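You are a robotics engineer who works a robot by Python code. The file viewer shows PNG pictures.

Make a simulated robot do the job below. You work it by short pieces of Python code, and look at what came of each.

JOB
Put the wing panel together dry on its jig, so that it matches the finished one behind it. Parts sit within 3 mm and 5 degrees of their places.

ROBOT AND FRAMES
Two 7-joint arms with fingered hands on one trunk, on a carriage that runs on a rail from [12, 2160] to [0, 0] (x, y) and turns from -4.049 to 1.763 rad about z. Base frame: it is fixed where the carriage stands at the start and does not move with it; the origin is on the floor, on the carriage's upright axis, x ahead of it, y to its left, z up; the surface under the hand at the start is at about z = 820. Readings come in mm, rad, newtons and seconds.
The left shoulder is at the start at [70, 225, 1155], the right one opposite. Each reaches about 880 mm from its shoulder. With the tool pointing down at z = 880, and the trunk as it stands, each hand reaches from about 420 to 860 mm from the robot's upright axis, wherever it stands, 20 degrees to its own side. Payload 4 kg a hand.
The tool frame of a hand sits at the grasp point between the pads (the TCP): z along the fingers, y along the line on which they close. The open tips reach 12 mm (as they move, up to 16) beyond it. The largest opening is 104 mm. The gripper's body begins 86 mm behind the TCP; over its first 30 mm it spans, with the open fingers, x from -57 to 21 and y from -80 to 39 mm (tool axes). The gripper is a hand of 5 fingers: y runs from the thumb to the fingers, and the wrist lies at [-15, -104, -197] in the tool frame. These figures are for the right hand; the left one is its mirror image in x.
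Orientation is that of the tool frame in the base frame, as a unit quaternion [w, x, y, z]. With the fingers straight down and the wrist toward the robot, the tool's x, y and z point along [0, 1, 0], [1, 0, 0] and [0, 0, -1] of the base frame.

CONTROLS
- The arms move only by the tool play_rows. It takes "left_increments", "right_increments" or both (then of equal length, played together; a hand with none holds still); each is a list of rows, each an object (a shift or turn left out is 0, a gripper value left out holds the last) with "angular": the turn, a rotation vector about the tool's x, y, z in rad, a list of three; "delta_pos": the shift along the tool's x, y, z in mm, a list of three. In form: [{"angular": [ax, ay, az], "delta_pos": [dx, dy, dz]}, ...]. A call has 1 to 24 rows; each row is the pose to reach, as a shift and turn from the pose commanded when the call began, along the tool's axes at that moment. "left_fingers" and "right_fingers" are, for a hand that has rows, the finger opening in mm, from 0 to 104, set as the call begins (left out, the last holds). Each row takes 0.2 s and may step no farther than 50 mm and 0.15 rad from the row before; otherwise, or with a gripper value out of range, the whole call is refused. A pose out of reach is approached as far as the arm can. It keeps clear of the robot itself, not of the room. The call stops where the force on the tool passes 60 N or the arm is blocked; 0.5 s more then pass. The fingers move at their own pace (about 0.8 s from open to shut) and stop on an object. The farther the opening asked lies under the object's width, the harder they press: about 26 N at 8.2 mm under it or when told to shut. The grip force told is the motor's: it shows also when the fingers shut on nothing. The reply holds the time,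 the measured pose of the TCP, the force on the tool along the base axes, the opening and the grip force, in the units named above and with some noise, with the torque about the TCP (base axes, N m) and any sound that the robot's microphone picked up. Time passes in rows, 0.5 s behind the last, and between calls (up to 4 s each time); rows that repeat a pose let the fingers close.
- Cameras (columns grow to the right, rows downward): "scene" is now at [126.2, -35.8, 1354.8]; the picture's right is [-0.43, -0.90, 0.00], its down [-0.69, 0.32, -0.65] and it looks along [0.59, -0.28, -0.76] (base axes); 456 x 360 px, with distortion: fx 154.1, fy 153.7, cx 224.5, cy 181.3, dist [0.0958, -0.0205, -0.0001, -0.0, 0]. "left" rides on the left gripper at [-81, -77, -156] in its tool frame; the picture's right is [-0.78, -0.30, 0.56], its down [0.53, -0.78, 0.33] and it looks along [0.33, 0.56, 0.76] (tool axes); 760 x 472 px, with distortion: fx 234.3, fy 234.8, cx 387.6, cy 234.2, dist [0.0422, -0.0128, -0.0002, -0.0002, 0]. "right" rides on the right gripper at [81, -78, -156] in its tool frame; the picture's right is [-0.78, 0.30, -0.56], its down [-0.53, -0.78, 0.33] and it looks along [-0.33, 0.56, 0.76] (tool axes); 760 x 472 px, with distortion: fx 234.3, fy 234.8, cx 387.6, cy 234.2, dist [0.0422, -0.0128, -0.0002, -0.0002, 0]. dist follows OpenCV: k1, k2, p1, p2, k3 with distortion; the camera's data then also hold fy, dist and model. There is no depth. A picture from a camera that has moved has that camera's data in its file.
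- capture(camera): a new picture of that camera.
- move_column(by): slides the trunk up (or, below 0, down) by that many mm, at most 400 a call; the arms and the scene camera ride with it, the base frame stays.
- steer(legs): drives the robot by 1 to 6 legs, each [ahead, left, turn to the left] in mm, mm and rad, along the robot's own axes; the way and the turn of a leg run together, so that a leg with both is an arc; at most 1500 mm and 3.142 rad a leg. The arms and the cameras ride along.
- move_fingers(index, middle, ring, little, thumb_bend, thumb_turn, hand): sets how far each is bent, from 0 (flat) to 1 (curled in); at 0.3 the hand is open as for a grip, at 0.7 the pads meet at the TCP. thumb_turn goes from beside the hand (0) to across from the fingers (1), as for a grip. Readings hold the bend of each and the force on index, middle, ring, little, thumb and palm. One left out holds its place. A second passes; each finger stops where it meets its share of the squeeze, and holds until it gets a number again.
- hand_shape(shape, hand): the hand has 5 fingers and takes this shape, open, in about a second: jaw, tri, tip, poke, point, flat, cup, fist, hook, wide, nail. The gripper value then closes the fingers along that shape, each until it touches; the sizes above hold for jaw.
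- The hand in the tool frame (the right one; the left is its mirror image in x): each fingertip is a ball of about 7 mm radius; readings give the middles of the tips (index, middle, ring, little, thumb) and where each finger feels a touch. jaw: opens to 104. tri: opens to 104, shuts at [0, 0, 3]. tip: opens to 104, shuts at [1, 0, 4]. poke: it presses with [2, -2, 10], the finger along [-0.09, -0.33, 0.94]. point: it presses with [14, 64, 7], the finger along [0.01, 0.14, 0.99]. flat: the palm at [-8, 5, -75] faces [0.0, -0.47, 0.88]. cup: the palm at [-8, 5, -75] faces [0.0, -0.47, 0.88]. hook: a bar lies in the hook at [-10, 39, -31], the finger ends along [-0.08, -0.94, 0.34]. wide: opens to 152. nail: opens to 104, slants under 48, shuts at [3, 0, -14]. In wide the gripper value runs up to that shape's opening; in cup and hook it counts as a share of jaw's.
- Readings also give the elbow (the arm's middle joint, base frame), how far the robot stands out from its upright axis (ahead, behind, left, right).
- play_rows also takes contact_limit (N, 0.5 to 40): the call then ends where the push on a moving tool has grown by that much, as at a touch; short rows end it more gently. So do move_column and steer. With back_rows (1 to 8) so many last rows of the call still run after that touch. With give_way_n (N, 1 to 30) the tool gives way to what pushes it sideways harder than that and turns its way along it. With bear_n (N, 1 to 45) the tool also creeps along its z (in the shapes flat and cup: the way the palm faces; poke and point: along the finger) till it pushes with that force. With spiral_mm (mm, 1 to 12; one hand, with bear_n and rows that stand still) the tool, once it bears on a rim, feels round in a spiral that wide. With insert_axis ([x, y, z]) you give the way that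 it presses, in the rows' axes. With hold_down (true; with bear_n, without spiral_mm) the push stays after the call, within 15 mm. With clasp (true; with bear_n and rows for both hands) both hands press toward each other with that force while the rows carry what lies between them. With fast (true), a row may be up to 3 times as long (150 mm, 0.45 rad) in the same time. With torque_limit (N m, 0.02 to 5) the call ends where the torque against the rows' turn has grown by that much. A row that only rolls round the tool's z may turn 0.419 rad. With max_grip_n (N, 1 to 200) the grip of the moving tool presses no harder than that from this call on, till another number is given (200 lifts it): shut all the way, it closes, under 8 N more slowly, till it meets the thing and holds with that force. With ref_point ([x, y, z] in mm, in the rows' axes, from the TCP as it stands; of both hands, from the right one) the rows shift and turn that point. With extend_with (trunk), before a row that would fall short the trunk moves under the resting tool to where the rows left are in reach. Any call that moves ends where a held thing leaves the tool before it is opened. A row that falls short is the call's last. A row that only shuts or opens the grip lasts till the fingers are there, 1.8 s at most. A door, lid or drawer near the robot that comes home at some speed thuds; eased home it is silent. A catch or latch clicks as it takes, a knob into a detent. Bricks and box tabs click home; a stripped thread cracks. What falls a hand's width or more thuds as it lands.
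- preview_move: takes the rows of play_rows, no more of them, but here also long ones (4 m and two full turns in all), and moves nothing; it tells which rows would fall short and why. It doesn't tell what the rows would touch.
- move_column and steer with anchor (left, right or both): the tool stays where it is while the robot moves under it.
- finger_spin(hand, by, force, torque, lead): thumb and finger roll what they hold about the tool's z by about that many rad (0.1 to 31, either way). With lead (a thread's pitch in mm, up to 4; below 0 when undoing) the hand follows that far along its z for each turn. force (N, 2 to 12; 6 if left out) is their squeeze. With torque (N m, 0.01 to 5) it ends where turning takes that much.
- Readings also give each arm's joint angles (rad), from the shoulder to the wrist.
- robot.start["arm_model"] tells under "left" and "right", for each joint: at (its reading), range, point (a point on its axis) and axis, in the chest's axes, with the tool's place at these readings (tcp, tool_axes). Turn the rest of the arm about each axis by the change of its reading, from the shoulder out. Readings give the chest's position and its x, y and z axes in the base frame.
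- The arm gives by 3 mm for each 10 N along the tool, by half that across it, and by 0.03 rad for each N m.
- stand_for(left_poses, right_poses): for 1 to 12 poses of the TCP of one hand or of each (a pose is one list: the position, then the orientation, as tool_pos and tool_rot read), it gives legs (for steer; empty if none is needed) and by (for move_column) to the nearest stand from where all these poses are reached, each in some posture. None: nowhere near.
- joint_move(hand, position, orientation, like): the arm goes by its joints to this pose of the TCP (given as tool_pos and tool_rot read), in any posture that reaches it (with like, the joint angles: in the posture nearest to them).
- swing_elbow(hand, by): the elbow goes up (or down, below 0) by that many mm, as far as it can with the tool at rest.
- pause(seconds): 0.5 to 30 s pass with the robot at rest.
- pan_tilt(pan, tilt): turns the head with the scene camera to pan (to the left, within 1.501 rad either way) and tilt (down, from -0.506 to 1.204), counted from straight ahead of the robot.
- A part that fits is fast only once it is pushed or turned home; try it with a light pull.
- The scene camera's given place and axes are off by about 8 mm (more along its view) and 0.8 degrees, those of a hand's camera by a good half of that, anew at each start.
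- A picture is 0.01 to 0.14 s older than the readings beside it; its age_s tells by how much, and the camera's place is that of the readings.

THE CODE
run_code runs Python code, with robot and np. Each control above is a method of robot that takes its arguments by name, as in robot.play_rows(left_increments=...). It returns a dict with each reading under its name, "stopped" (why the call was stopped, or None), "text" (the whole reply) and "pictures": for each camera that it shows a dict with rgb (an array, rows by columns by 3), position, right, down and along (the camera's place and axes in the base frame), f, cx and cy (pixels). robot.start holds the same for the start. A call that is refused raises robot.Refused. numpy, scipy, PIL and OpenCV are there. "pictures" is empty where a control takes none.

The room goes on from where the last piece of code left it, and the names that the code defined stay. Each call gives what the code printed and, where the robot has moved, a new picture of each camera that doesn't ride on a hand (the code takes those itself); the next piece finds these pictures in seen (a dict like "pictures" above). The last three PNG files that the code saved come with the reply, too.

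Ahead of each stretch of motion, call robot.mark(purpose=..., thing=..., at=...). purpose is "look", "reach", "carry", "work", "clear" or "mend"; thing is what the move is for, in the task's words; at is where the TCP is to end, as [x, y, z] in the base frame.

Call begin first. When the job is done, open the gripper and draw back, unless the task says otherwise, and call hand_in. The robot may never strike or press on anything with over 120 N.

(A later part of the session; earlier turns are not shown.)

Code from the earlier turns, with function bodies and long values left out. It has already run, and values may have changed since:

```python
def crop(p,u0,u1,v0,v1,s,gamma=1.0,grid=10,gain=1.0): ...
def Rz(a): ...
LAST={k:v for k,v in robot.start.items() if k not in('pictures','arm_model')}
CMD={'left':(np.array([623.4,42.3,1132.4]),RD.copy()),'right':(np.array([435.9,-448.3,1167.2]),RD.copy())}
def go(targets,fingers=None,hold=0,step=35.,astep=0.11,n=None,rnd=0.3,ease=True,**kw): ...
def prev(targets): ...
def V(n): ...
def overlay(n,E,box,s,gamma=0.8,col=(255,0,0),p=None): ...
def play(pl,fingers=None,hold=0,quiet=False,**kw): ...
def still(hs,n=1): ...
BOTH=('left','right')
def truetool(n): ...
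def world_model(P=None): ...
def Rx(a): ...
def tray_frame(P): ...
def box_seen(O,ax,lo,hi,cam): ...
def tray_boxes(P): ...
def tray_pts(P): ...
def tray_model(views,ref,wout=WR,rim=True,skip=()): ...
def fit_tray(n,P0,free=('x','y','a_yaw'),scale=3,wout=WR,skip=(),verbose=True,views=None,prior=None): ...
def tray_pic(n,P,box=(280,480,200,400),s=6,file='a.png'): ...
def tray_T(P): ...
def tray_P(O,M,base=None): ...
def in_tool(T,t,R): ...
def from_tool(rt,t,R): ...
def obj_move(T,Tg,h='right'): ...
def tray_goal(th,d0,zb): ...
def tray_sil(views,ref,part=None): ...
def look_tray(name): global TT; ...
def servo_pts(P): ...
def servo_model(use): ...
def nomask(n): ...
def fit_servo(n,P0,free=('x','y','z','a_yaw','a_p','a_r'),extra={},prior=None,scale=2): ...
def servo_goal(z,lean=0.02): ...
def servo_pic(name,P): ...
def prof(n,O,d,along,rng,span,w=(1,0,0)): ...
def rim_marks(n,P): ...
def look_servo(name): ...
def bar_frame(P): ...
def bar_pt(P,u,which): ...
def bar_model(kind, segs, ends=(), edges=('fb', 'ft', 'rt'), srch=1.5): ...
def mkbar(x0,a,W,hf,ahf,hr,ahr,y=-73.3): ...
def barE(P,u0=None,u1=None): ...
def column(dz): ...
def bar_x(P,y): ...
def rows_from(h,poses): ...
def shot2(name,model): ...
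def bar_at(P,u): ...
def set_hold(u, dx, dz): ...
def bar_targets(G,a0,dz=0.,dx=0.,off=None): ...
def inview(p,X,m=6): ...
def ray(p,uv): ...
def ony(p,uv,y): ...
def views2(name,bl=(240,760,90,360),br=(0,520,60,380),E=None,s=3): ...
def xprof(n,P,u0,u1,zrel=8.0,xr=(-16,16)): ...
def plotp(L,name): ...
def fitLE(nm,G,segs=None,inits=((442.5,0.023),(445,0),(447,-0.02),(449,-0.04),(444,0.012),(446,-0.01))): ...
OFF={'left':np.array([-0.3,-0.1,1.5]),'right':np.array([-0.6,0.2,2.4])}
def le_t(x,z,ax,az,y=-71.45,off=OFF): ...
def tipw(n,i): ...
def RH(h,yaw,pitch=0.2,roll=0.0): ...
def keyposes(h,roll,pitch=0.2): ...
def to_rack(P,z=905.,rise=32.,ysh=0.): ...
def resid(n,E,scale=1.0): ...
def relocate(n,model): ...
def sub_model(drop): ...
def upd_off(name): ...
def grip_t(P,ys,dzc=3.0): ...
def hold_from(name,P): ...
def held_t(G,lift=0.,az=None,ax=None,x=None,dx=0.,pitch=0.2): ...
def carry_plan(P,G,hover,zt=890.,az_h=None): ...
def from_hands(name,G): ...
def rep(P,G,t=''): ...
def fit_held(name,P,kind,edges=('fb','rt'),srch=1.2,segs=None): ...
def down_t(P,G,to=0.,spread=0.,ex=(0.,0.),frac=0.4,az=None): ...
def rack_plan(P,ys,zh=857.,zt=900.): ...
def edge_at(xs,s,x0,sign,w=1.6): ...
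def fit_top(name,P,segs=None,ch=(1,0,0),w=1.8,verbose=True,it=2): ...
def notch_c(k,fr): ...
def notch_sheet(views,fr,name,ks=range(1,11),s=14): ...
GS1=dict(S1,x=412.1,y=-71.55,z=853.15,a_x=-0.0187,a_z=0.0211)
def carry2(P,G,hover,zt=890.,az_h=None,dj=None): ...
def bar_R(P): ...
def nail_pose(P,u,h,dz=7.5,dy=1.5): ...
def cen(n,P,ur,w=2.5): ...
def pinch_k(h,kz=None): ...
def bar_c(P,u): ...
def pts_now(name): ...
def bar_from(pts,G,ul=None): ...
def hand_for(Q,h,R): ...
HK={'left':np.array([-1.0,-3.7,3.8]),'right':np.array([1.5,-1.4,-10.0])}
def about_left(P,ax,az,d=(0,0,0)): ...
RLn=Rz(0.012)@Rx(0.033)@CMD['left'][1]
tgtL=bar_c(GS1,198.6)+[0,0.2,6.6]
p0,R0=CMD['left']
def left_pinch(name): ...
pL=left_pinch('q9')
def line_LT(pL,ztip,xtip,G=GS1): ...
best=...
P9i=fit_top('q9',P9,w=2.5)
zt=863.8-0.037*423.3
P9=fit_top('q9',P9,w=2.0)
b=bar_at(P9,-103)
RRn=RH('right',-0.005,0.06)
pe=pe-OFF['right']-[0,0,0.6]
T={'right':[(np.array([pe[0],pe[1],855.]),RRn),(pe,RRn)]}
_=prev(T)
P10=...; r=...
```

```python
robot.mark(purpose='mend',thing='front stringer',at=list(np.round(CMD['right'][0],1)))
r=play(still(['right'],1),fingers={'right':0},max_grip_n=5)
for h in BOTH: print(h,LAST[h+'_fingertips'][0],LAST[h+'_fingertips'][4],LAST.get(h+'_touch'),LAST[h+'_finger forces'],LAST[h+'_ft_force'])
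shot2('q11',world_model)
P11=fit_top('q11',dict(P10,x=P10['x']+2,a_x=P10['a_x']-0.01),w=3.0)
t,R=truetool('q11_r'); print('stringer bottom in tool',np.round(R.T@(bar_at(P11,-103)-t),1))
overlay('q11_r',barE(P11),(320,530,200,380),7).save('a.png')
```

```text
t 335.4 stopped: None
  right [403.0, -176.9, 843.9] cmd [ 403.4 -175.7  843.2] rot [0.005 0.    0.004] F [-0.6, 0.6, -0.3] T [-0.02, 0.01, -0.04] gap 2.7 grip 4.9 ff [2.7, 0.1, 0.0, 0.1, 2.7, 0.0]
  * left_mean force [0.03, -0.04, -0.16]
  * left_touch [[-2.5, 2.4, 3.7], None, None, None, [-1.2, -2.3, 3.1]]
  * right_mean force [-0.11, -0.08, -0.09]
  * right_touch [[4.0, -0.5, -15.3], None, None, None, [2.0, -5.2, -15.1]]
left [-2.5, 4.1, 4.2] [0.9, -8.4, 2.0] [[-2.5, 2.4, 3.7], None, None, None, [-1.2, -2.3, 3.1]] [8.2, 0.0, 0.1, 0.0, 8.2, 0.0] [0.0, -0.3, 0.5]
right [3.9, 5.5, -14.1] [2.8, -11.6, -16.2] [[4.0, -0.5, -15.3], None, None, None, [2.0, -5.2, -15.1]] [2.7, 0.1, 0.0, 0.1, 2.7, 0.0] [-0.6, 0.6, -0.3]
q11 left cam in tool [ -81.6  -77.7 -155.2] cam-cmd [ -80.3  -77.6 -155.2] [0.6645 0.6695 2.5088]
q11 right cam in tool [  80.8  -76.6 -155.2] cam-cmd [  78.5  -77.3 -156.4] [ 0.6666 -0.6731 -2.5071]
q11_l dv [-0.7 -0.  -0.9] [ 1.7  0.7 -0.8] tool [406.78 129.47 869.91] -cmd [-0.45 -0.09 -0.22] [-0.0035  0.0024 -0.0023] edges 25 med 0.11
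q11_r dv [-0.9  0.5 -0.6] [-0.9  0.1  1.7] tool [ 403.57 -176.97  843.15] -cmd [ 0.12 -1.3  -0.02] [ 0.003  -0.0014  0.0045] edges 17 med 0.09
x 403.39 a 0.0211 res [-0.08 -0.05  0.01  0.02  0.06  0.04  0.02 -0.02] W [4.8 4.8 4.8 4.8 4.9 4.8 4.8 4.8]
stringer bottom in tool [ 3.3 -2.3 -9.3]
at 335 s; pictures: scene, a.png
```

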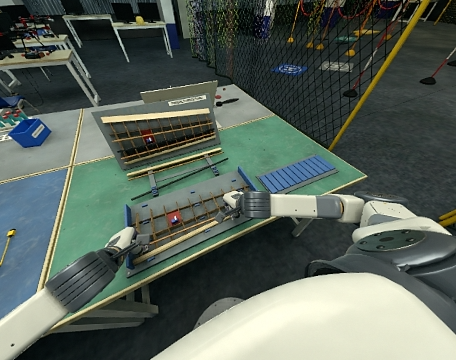

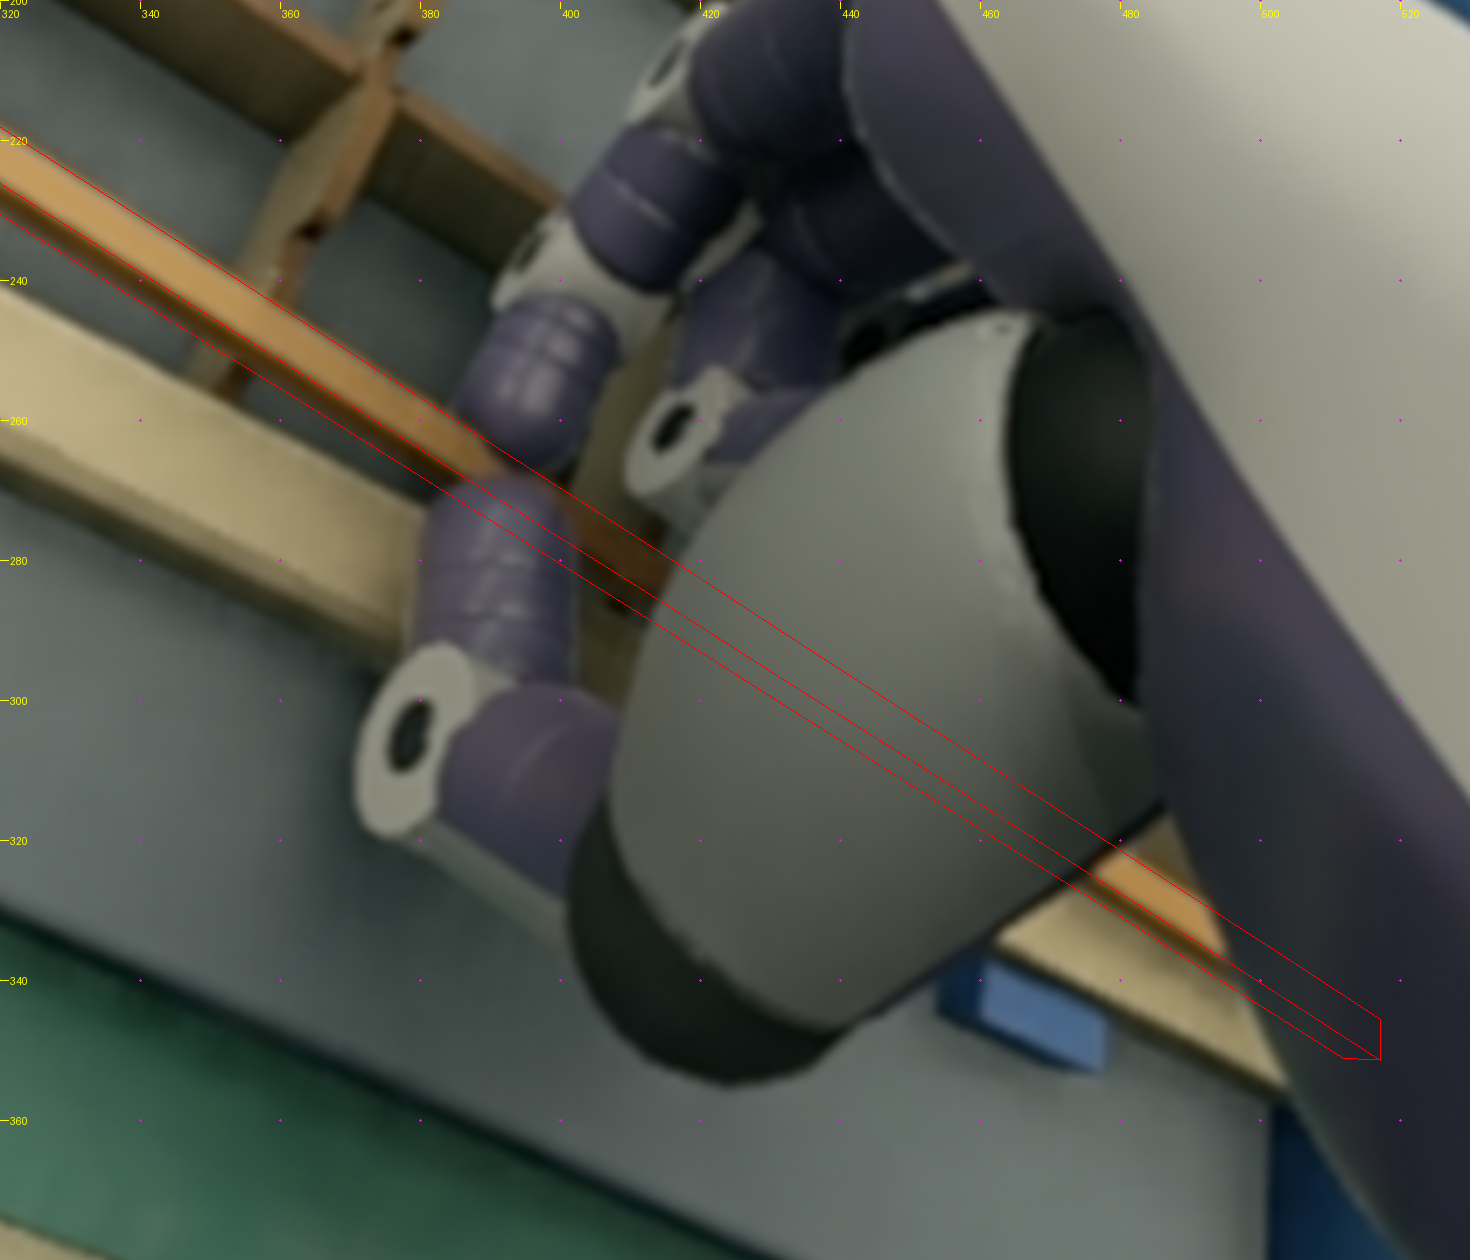

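```python
HK={'left':np.array([-1.6,0.3,3.8]),'right':np.array([3.0,-2.85,-12.8])}
pts=pts_now('q11'); HU={'left':198.6,'right':198.6-np.linalg.norm(pts['left']-pts['right'])}; upd_off('q11')
P=bar_from(pts,GS1); rep(P,GS1,'hands'); rep(fit_top('q11',P,w=2.0),GS1,'image')
GH=dict(GS1,z=GS1['z']+6.9,y=P['y'])
pL_,RL_=hand_for(GH,'left',Rz(0.035)@CMD['left'][1]); pR_,RR_=hand_for(GH,'right',RH('right',0.0186,0.09))
print(pL_-CMD['left'][0],pR_-CMD['right'][0])
T={'left':[(CMD['left'][0]+0.3*(pL_-CMD['left'][0]),CMD['left'][1]),(pL_,RL_)],'right':[(CMD['right'][0]+[3,0,pR_[2]-CMD['right'][0][2]],CMD['right'][1]),(pR_,RR_)]}
robot.mark(purpose='carry',thing='front stringer',at=list(np.round(pR_,1)))
r=go(T,n=4)
for h in BOTH: print(h,LAST[h+'_fingertips'][0],LAST[h+'_fingertips'][4],LAST.get(h+'_touch'),LAST[h+'_joint angles'])
shot2('q12',world_model)
P=bar_from(pts_now('q12'),GS1); rep(P,GS1,'hands'); P12=fit_top('q12',P,w=2.5); rep(P12,GS1,'image')
views2('q12',E=barE(P12),bl=(200,760,90,380),br=(0,560,40,380))
```

```text
hands dx root/tip 0.04 -18.28 dz root/tip 7.1 1.0 dy 0.3
x 403.02 a 0.0225 res [-0.01 -0.    0.04  0.04  0.02  0.   -0.03 -0.07] W [4.7 4.8 4.8 4.7 4.8 4.8 4.7 4.7]
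image dx root/tip 0.19 -18.35 dz root/tip 7.1 1.0 dy 0.3
[0.94773647 0.08682193 0.18827479] [13.35186841  0.39313519  4.20044378]
t 336.6 stopped: None
  left [408.0, 130.4, 870.6] cmd [408.2 129.6 870.3] rot [-0.     0.001 -0.003] F [-0.2, 0.9, 0.6] T [0.03, -0.01, -0.02] gap 0.0 grip 7.5 ff [8.5, 0.0, 0.0, 0.1, 8.6, 0.0]
  right [416.0, -176.4, 848.9] cmd [ 416.8 -175.3  847.4] rot [-0.002 -0.001  0.001] F [-0.1, -0.9, -0.1] T [-0.01, 0.0, -0.04] gap 1.2 grip 5.3 ff [4.2, 0.0, 0.0, 0.0, 4.2, 0.0]
  * left_touch [[-1.8, 1.8, 3.6], None, None, None, [-1.2, -3.6, 3.3]]
  * right_touch [[5.2, -0.9, -14.1], None, None, None, [3.9, -4.8, -15.3]]
left [-2.1, 2.9, 4.0] [-1.1, -8.6, 3.4] [[-1.8, 1.8, 3.6], None, None, None, [-1.2, -3.6, 3.3]] [0.567, 0.871, -1.073, 2.426, 0.297, -1.501, 1.494]
right [4.8, 4.9, -13.6] [2.8, -11.6, -16.2] [[5.2, -0.9, -14.1], None, None, None, [3.9, -4.8, -15.3]] [0.431, 0.96, -0.92, 2.367, -2.784, 1.36, -1.96]
q12 left cam in tool [ -81.2  -78.8 -155.7] cam-cmd [ -80.3  -78.8 -156.3] [0.6737 0.668  2.5055]
q12 right cam in tool [  81.7  -75.7 -154.4] cam-cmd [  80.9  -76.8 -155.8] [ 0.674  -0.6703 -2.5052]
q12_l dv [ 0.1 -0.8  0.1] [-0.6  0.7 -0.4] tool [407.84 129.98 870.86] -cmd [-0.34  0.33  0.54] [ 0.003   0.0004 -0.0021] edges 26 med 0.13
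q12_r dv [-0.3  0.6 -1.2] [0.8 0.1 0.7] tool [ 416.8  -175.66  847.82] -cmd [ 0.   -0.38  0.45] [-0.0027  0.0001  0.0019] edges 16 med 0.11
hands dx root/tip 0.12 -0.20 dz root/tip 7.7 7.2 dy 1.0
x 411.98 a -0.0178 res [-0.1  -0.08 -0.09 -0.05  0.04  0.07  0.09  0.12] W [4.8 4.8 4.8 4.8 4.9 4.8 4.8 4.8]
image dx root/tip 0.07 -0.32 dz root/tip 7.7 7.2 dy 1.0
at 337 s; pictures: scene, a.png, b.png
```

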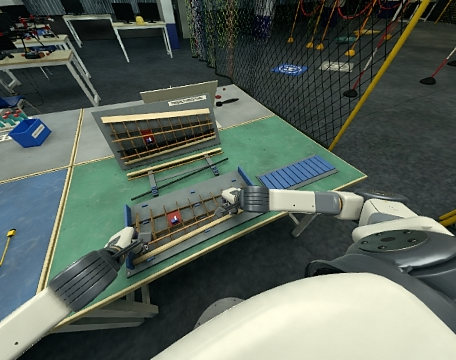

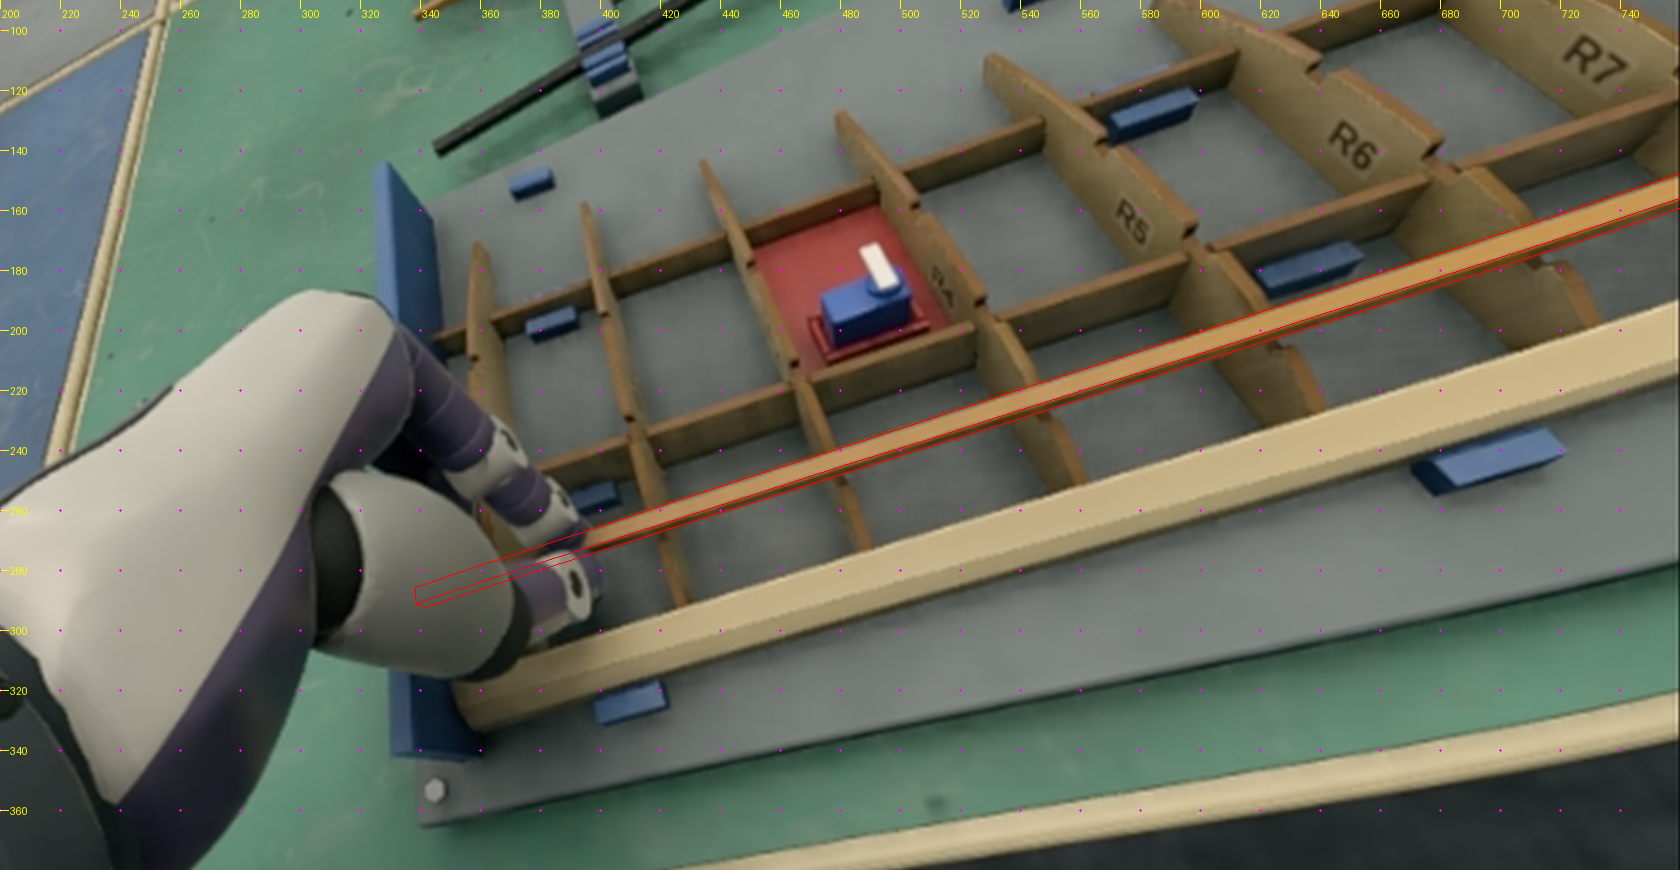

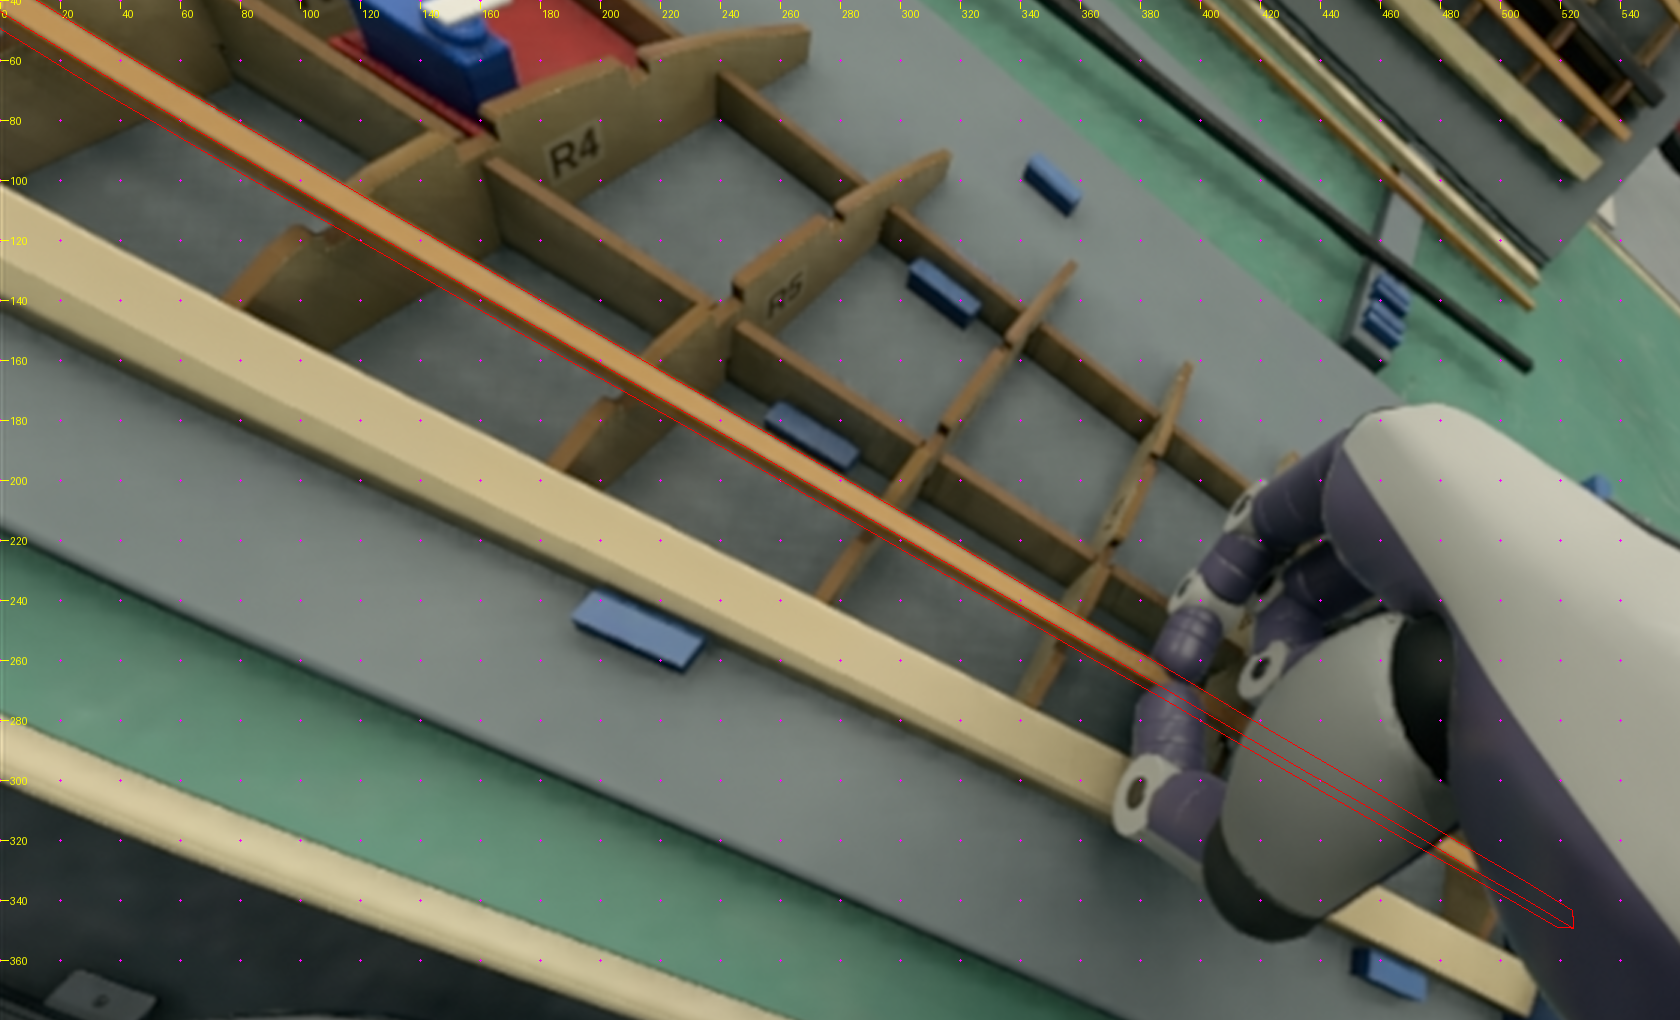

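```python
T={'left':[(CMD['left'][0]+[0,-0.6,-8.2],CMD['left'][1])],'right':[(CMD['right'][0]+[0.1,-0.6,-7.4],CMD['right'][1])]}
robot.mark(purpose='carry',thing='front stringer',at=list(np.round(T['left'][0][0],1)))
r=go(T,n=4,contact_limit=3)
for h in BOTH: print(h,LAST[h+'_fingertips'][0],LAST[h+'_fingertips'][4],LAST.get(h+'_touch'),LAST[h+'_joint angles'])
shot2('q13',world_model)
P=bar_from(pts_now('q13'),GS1); rep(P,GS1,'hands'); P13=fit_top('q13',P,w=2.5); rep(P13,GS1,'image')
views2('q13',E=barE(P13),bl=(200,760,90,380),br=(0,560,40,380))
```

```text
t 338.1 stopped: stopped in row 4 (right hand): the force on the tool changed by as much as was asked; the commanded pose now lies on the row's line, as far along as the tool got
  left [407.8, 129.7, 864.5] cmd [408.2 129.2 864.5] rot [-0.     0.001 -0.003] F [-0.3, 1.7, 0.3] T [0.01, 0.0, -0.02] gap 0.0 grip 7.9 ff [8.5, 0.0, 0.0, 0.0, 8.5, 0.0]
  right [416.8, -175.7, 843.9] cmd [ 416.8 -175.6  843.9] rot [ 0.001 -0.001  0.003] F [0.4, -1.2, 0.3] T [0.0, -0.05, -0.03] gap 1.2 grip 4.7 ff [5.3, 0.1, 0.1, 0.0, 4.4, 0.0]
  * left_touch [[-2.0, 2.0, 3.9], None, None, None, [-1.5, -3.2, 2.6]]
  * right_touch [[5.3, -0.3, -14.3], None, None, None, [2.5, -5.1, -14.7]]
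left [-2.1, 2.9, 4.0] [-1.1, -8.6, 3.4] [[-2.0, 2.0, 3.9], None, None, None, [-1.5, -3.2, 2.6]] [0.555, 0.867, -1.08, 2.414, 0.281, -1.487, 1.494]
right [4.8, 4.9, -13.6] [2.8, -11.6, -16.2] [[5.3, -0.3, -14.3], None, None, None, [2.5, -5.1, -14.7]] [0.424, 0.962, -0.925, 2.358, -2.796, 1.346, -1.958]
q13 left cam in tool [ -82.4  -78.4 -156.6] cam-cmd [ -81.6  -78.7 -156.8] [0.6721 0.6698 2.5047]
q13 right cam in tool [  81.2  -77.3 -155.1] cam-cmd [  80.8  -77.7 -155.1] [ 0.6748 -0.6726 -2.5047]
q13_l dv [-0.4  0.2  1.2] [ 0.9  1.8 -0.6] tool [408.04 129.45 864.78] -cmd [-0.14  0.23  0.24] [ 0.0034  0.0001 -0.0023] edges 26 med 0.13
q13_r dv [-0.3 -0.2 -0. ] [-0.2  0.2  0.1] tool [ 417.64 -175.78  843.24] -cmd [ 0.79 -0.23 -0.64] [-0.0021 -0.0026  0.0019] edges 16 med 0.13
hands dx root/tip 0.26 0.85 dz root/tip 1.5 3.3 dy 0.7
x 412.53 a -0.0196 res [-0.16 -0.14 -0.11 -0.07  0.07  0.12  0.13  0.16] W [4.8 4.8 4.8 4.8 4.8 4.9 4.8 4.8]
image dx root/tip 0.21 0.64 dz root/tip 1.5 3.3 dy 0.7
at 338 s; pictures: scene, a.png, b.png
```

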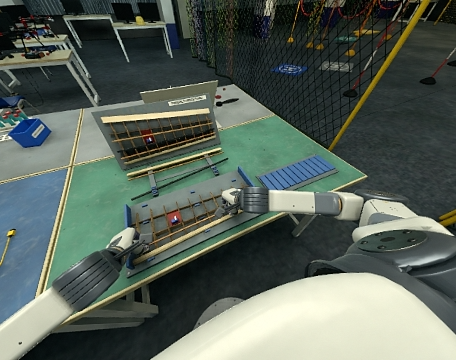

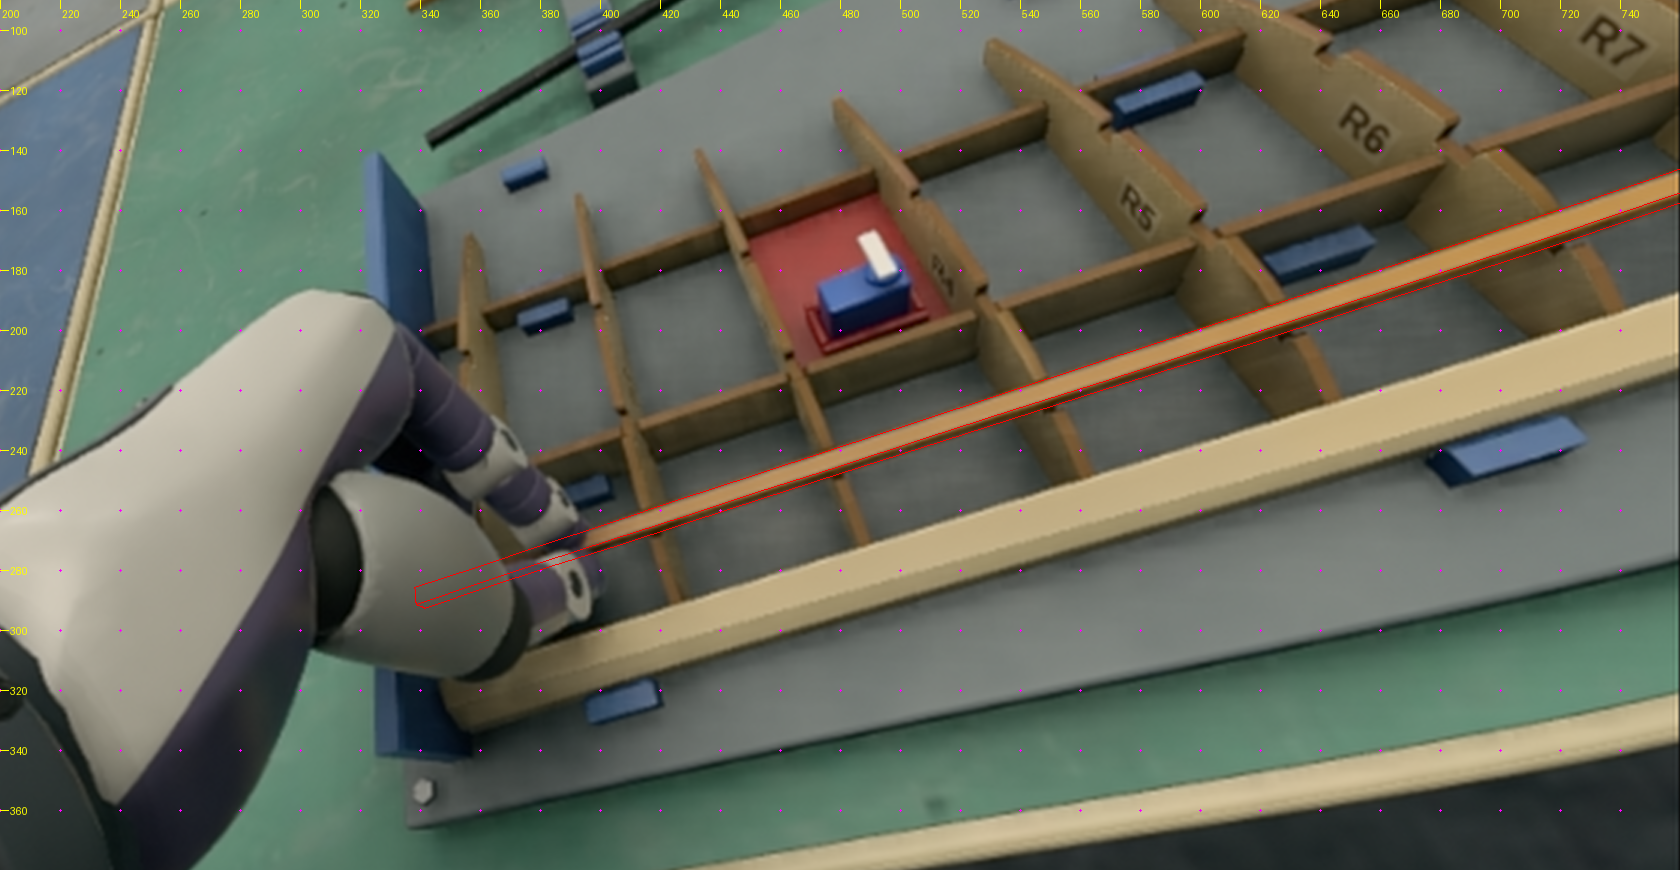

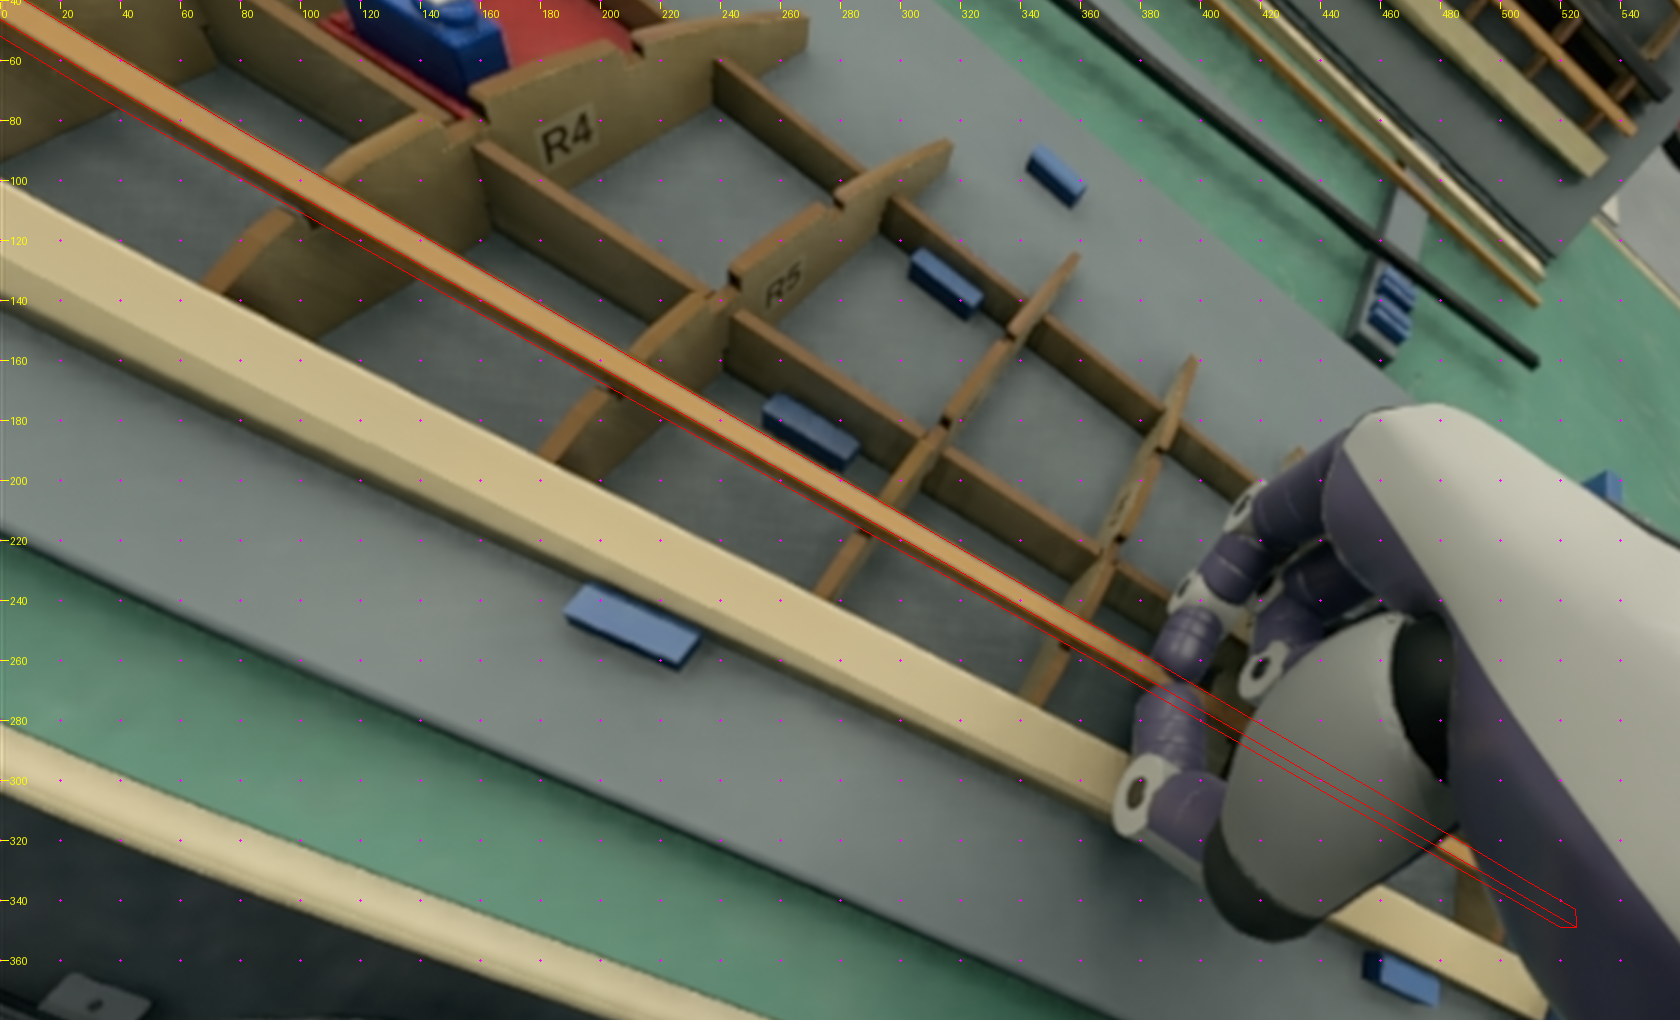

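```python
robot.mark(purpose='clear',thing='front stringer',at=list(np.round(CMD['left'][0],1)))
r=play(still(BOTH,1),fingers={'left':16,'right':17})
for h in BOTH: print(h,LAST[h+'_fingertips'][0],LAST[h+'_fingertips'][4],LAST.get(h+'_touch'))
shot2('q14',world_model)
P14=fit_top('q14',GS1,w=2.5); rep(P14,GS1,'image')
views2('q14',bl=(200,760,90,380),br=(0,560,40,380))
```

```text
t 339.6 stopped: None
  left [407.3, 129.8, 863.9] cmd [408.2 129.2 864.5] rot [-0.     0.001 -0.003] F [0.6, -0.2, 0.1] T [0.0, 0.0, -0.03] gap 15.9 grip 0.0 ff [0.0, 0.0, 0.0, 0.0, 0.0, 0.0]
  right [416.7, -175.4, 844.4] cmd [ 416.8 -175.6  843.9] rot [-0.002 -0.004  0.002] F [-0.6, 0.3, 2.8] T [0.02, -0.07, -0.04] gap 21.5 grip 0.1 ff [2.8, 0.0, 0.1, 0.0, 0.1, 0.0]
  * left_mean force [0.08, 0.37, -0.03]
  * right_mean force [-0.73, -0.2, 1.25]
  * right_touch [[2.1, 22.6, -8.7], None, None, None, None]
left [0.5, 16.2, 4.3] [0.0, -15.8, 2.6] [[-2.0, 2.0, 3.9], None, None, None, [-1.5, -3.2, 2.6]]
right [2.3, 18.2, -14.5] [2.0, -15.9, -15.4] [[2.1, 22.6, -8.7], None, None, None, None]
q14 left cam in tool [ -82.3  -77.9 -156.3] cam-cmd [ -81.2  -78.7 -155.9] [0.6743 0.6701 2.5044]
q14 right cam in tool [  80.8  -77.  -155.4] cam-cmd [  81.1  -77.9 -155.4] [ 0.6756 -0.6742 -2.504 ]
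q14_l dv [ 0.1 -0.1 -0.5] [ 0.8 -0.  -0.3] tool [407.23 128.71 865.13] -cmd [-0.94 -0.52  0.6 ] [ 0.0032  0.0003 -0.0022] edges 30 med 0.13
q14_r dv [-1.6  0.3 -0.1] [-0.6 -3.1  1.6] tool [ 417.1 -175.3  843.4] -cmd [ 0.25  0.26 -0.49] [-0.0058 -0.0056  0.0022] edges 16 med 0.19
x 411.68 a -0.0192 res [ 0.14  0.14  0.14  0.12 -0.05 -0.08 -0.17 -0.24] W [4.9 4.9 4.9 4.9 5.  5.  4.9 4.9]
image dx root/tip -0.54 -0.30 dz root/tip 0.0 0.0 dy 0.0
at 340 s; pictures: scene, a.png, b.png
```

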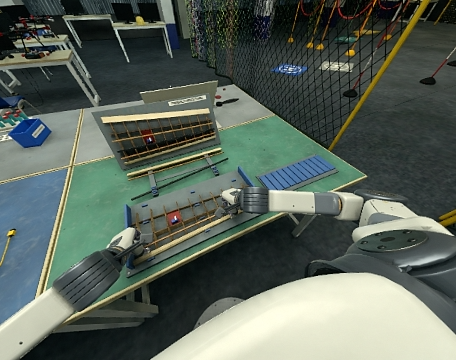

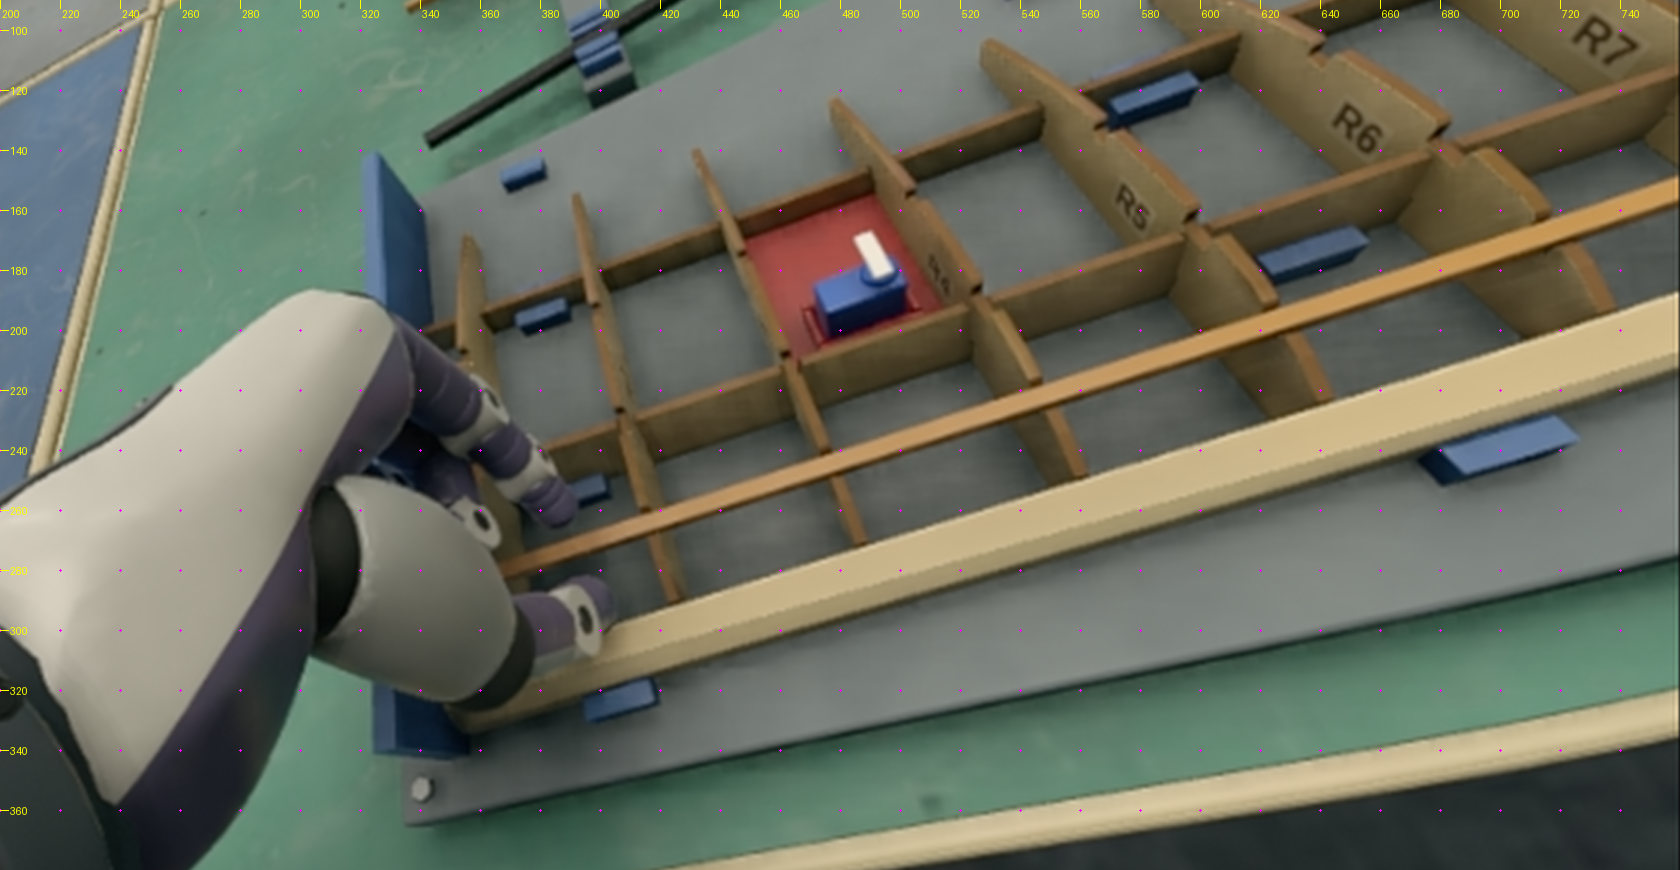

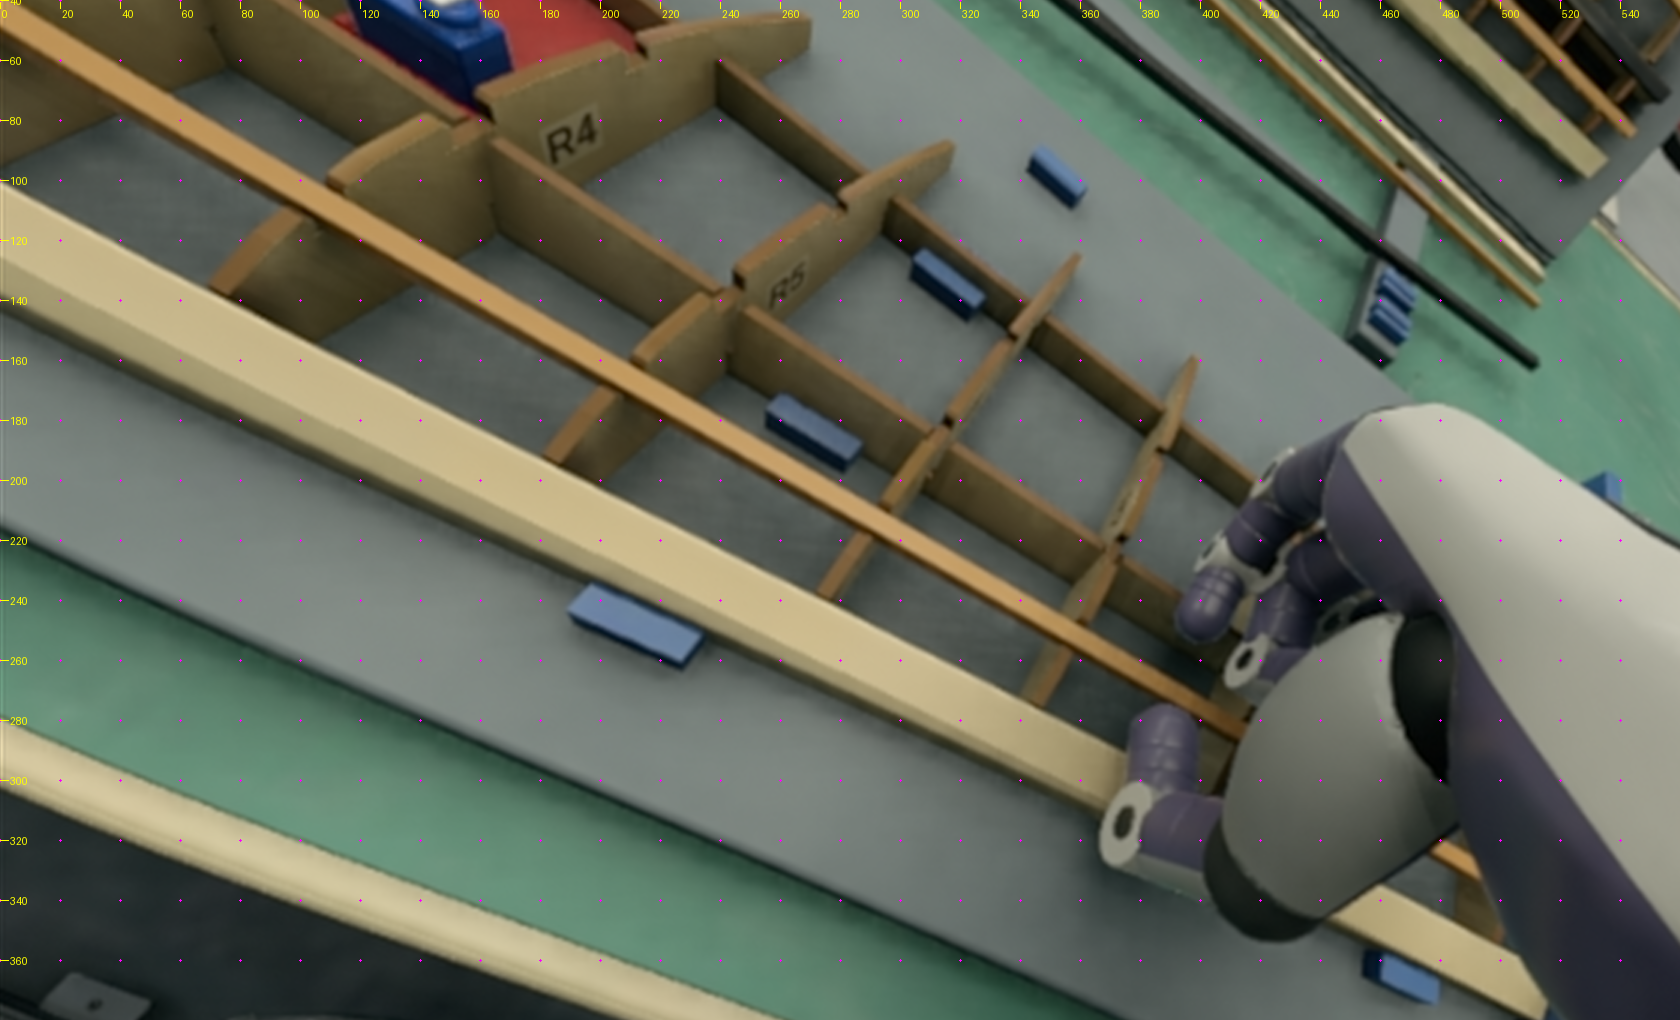

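```python
import inspect
from PIL import Image
shot2('z0',world_model)
for s in 'lr': print(truetool('z0_'+s)[0])
crop(V('z0_l'),0,760,0,472,2,gamma=0.8).save('a.png'); crop(V('z0_r'),0,760,0,472,2,gamma=0.8).save('b.png')
p=robot.capture(camera='scene'); 
print(type(p), p.keys() if isinstance(p,dict) else None)
im=p['pictures']['scene']['rgb'] if 'pictures' in p else p['rgb']
Image.fromarray(np.asarray(im).astype(np.uint8)).resize((1368,1080),Image.LANCZOS).save('c.png')
```

```text
z0 left cam in tool [ -82.3  -77.9 -156.3] cam-cmd [ -81.2  -78.7 -155.9] [0.6743 0.6701 2.5044]
z0 right cam in tool [  80.8  -77.  -155.4] cam-cmd [  81.1  -77.9 -155.4] [ 0.6756 -0.6742 -2.504 ]
z0_l dv [ 0.1 -0.  -0.5] [ 0.8  0.1 -0.2] tool [407.21 128.7  865.08] -cmd [-0.97 -0.52  0.55] [ 0.0032  0.0002 -0.002 ] edges 29 med 0.14
z0_r dv [-1.7  0.3 -0.1] [-0.6 -3.6  1.7] tool [ 417.13 -175.27  843.36] -cmd [ 0.28  0.29 -0.53] [-0.0063 -0.0058  0.0021] edges 16 med 0.21
[407.20718522 128.70323318 865.08030513]
[ 417.12630419 -175.26502656  843.3570989 ]
<class 'dict'> dict_keys(['stopped', 'text', 'taken', 'pictures'])
at 340 s; pictures: a.png, b.png, c.png
```

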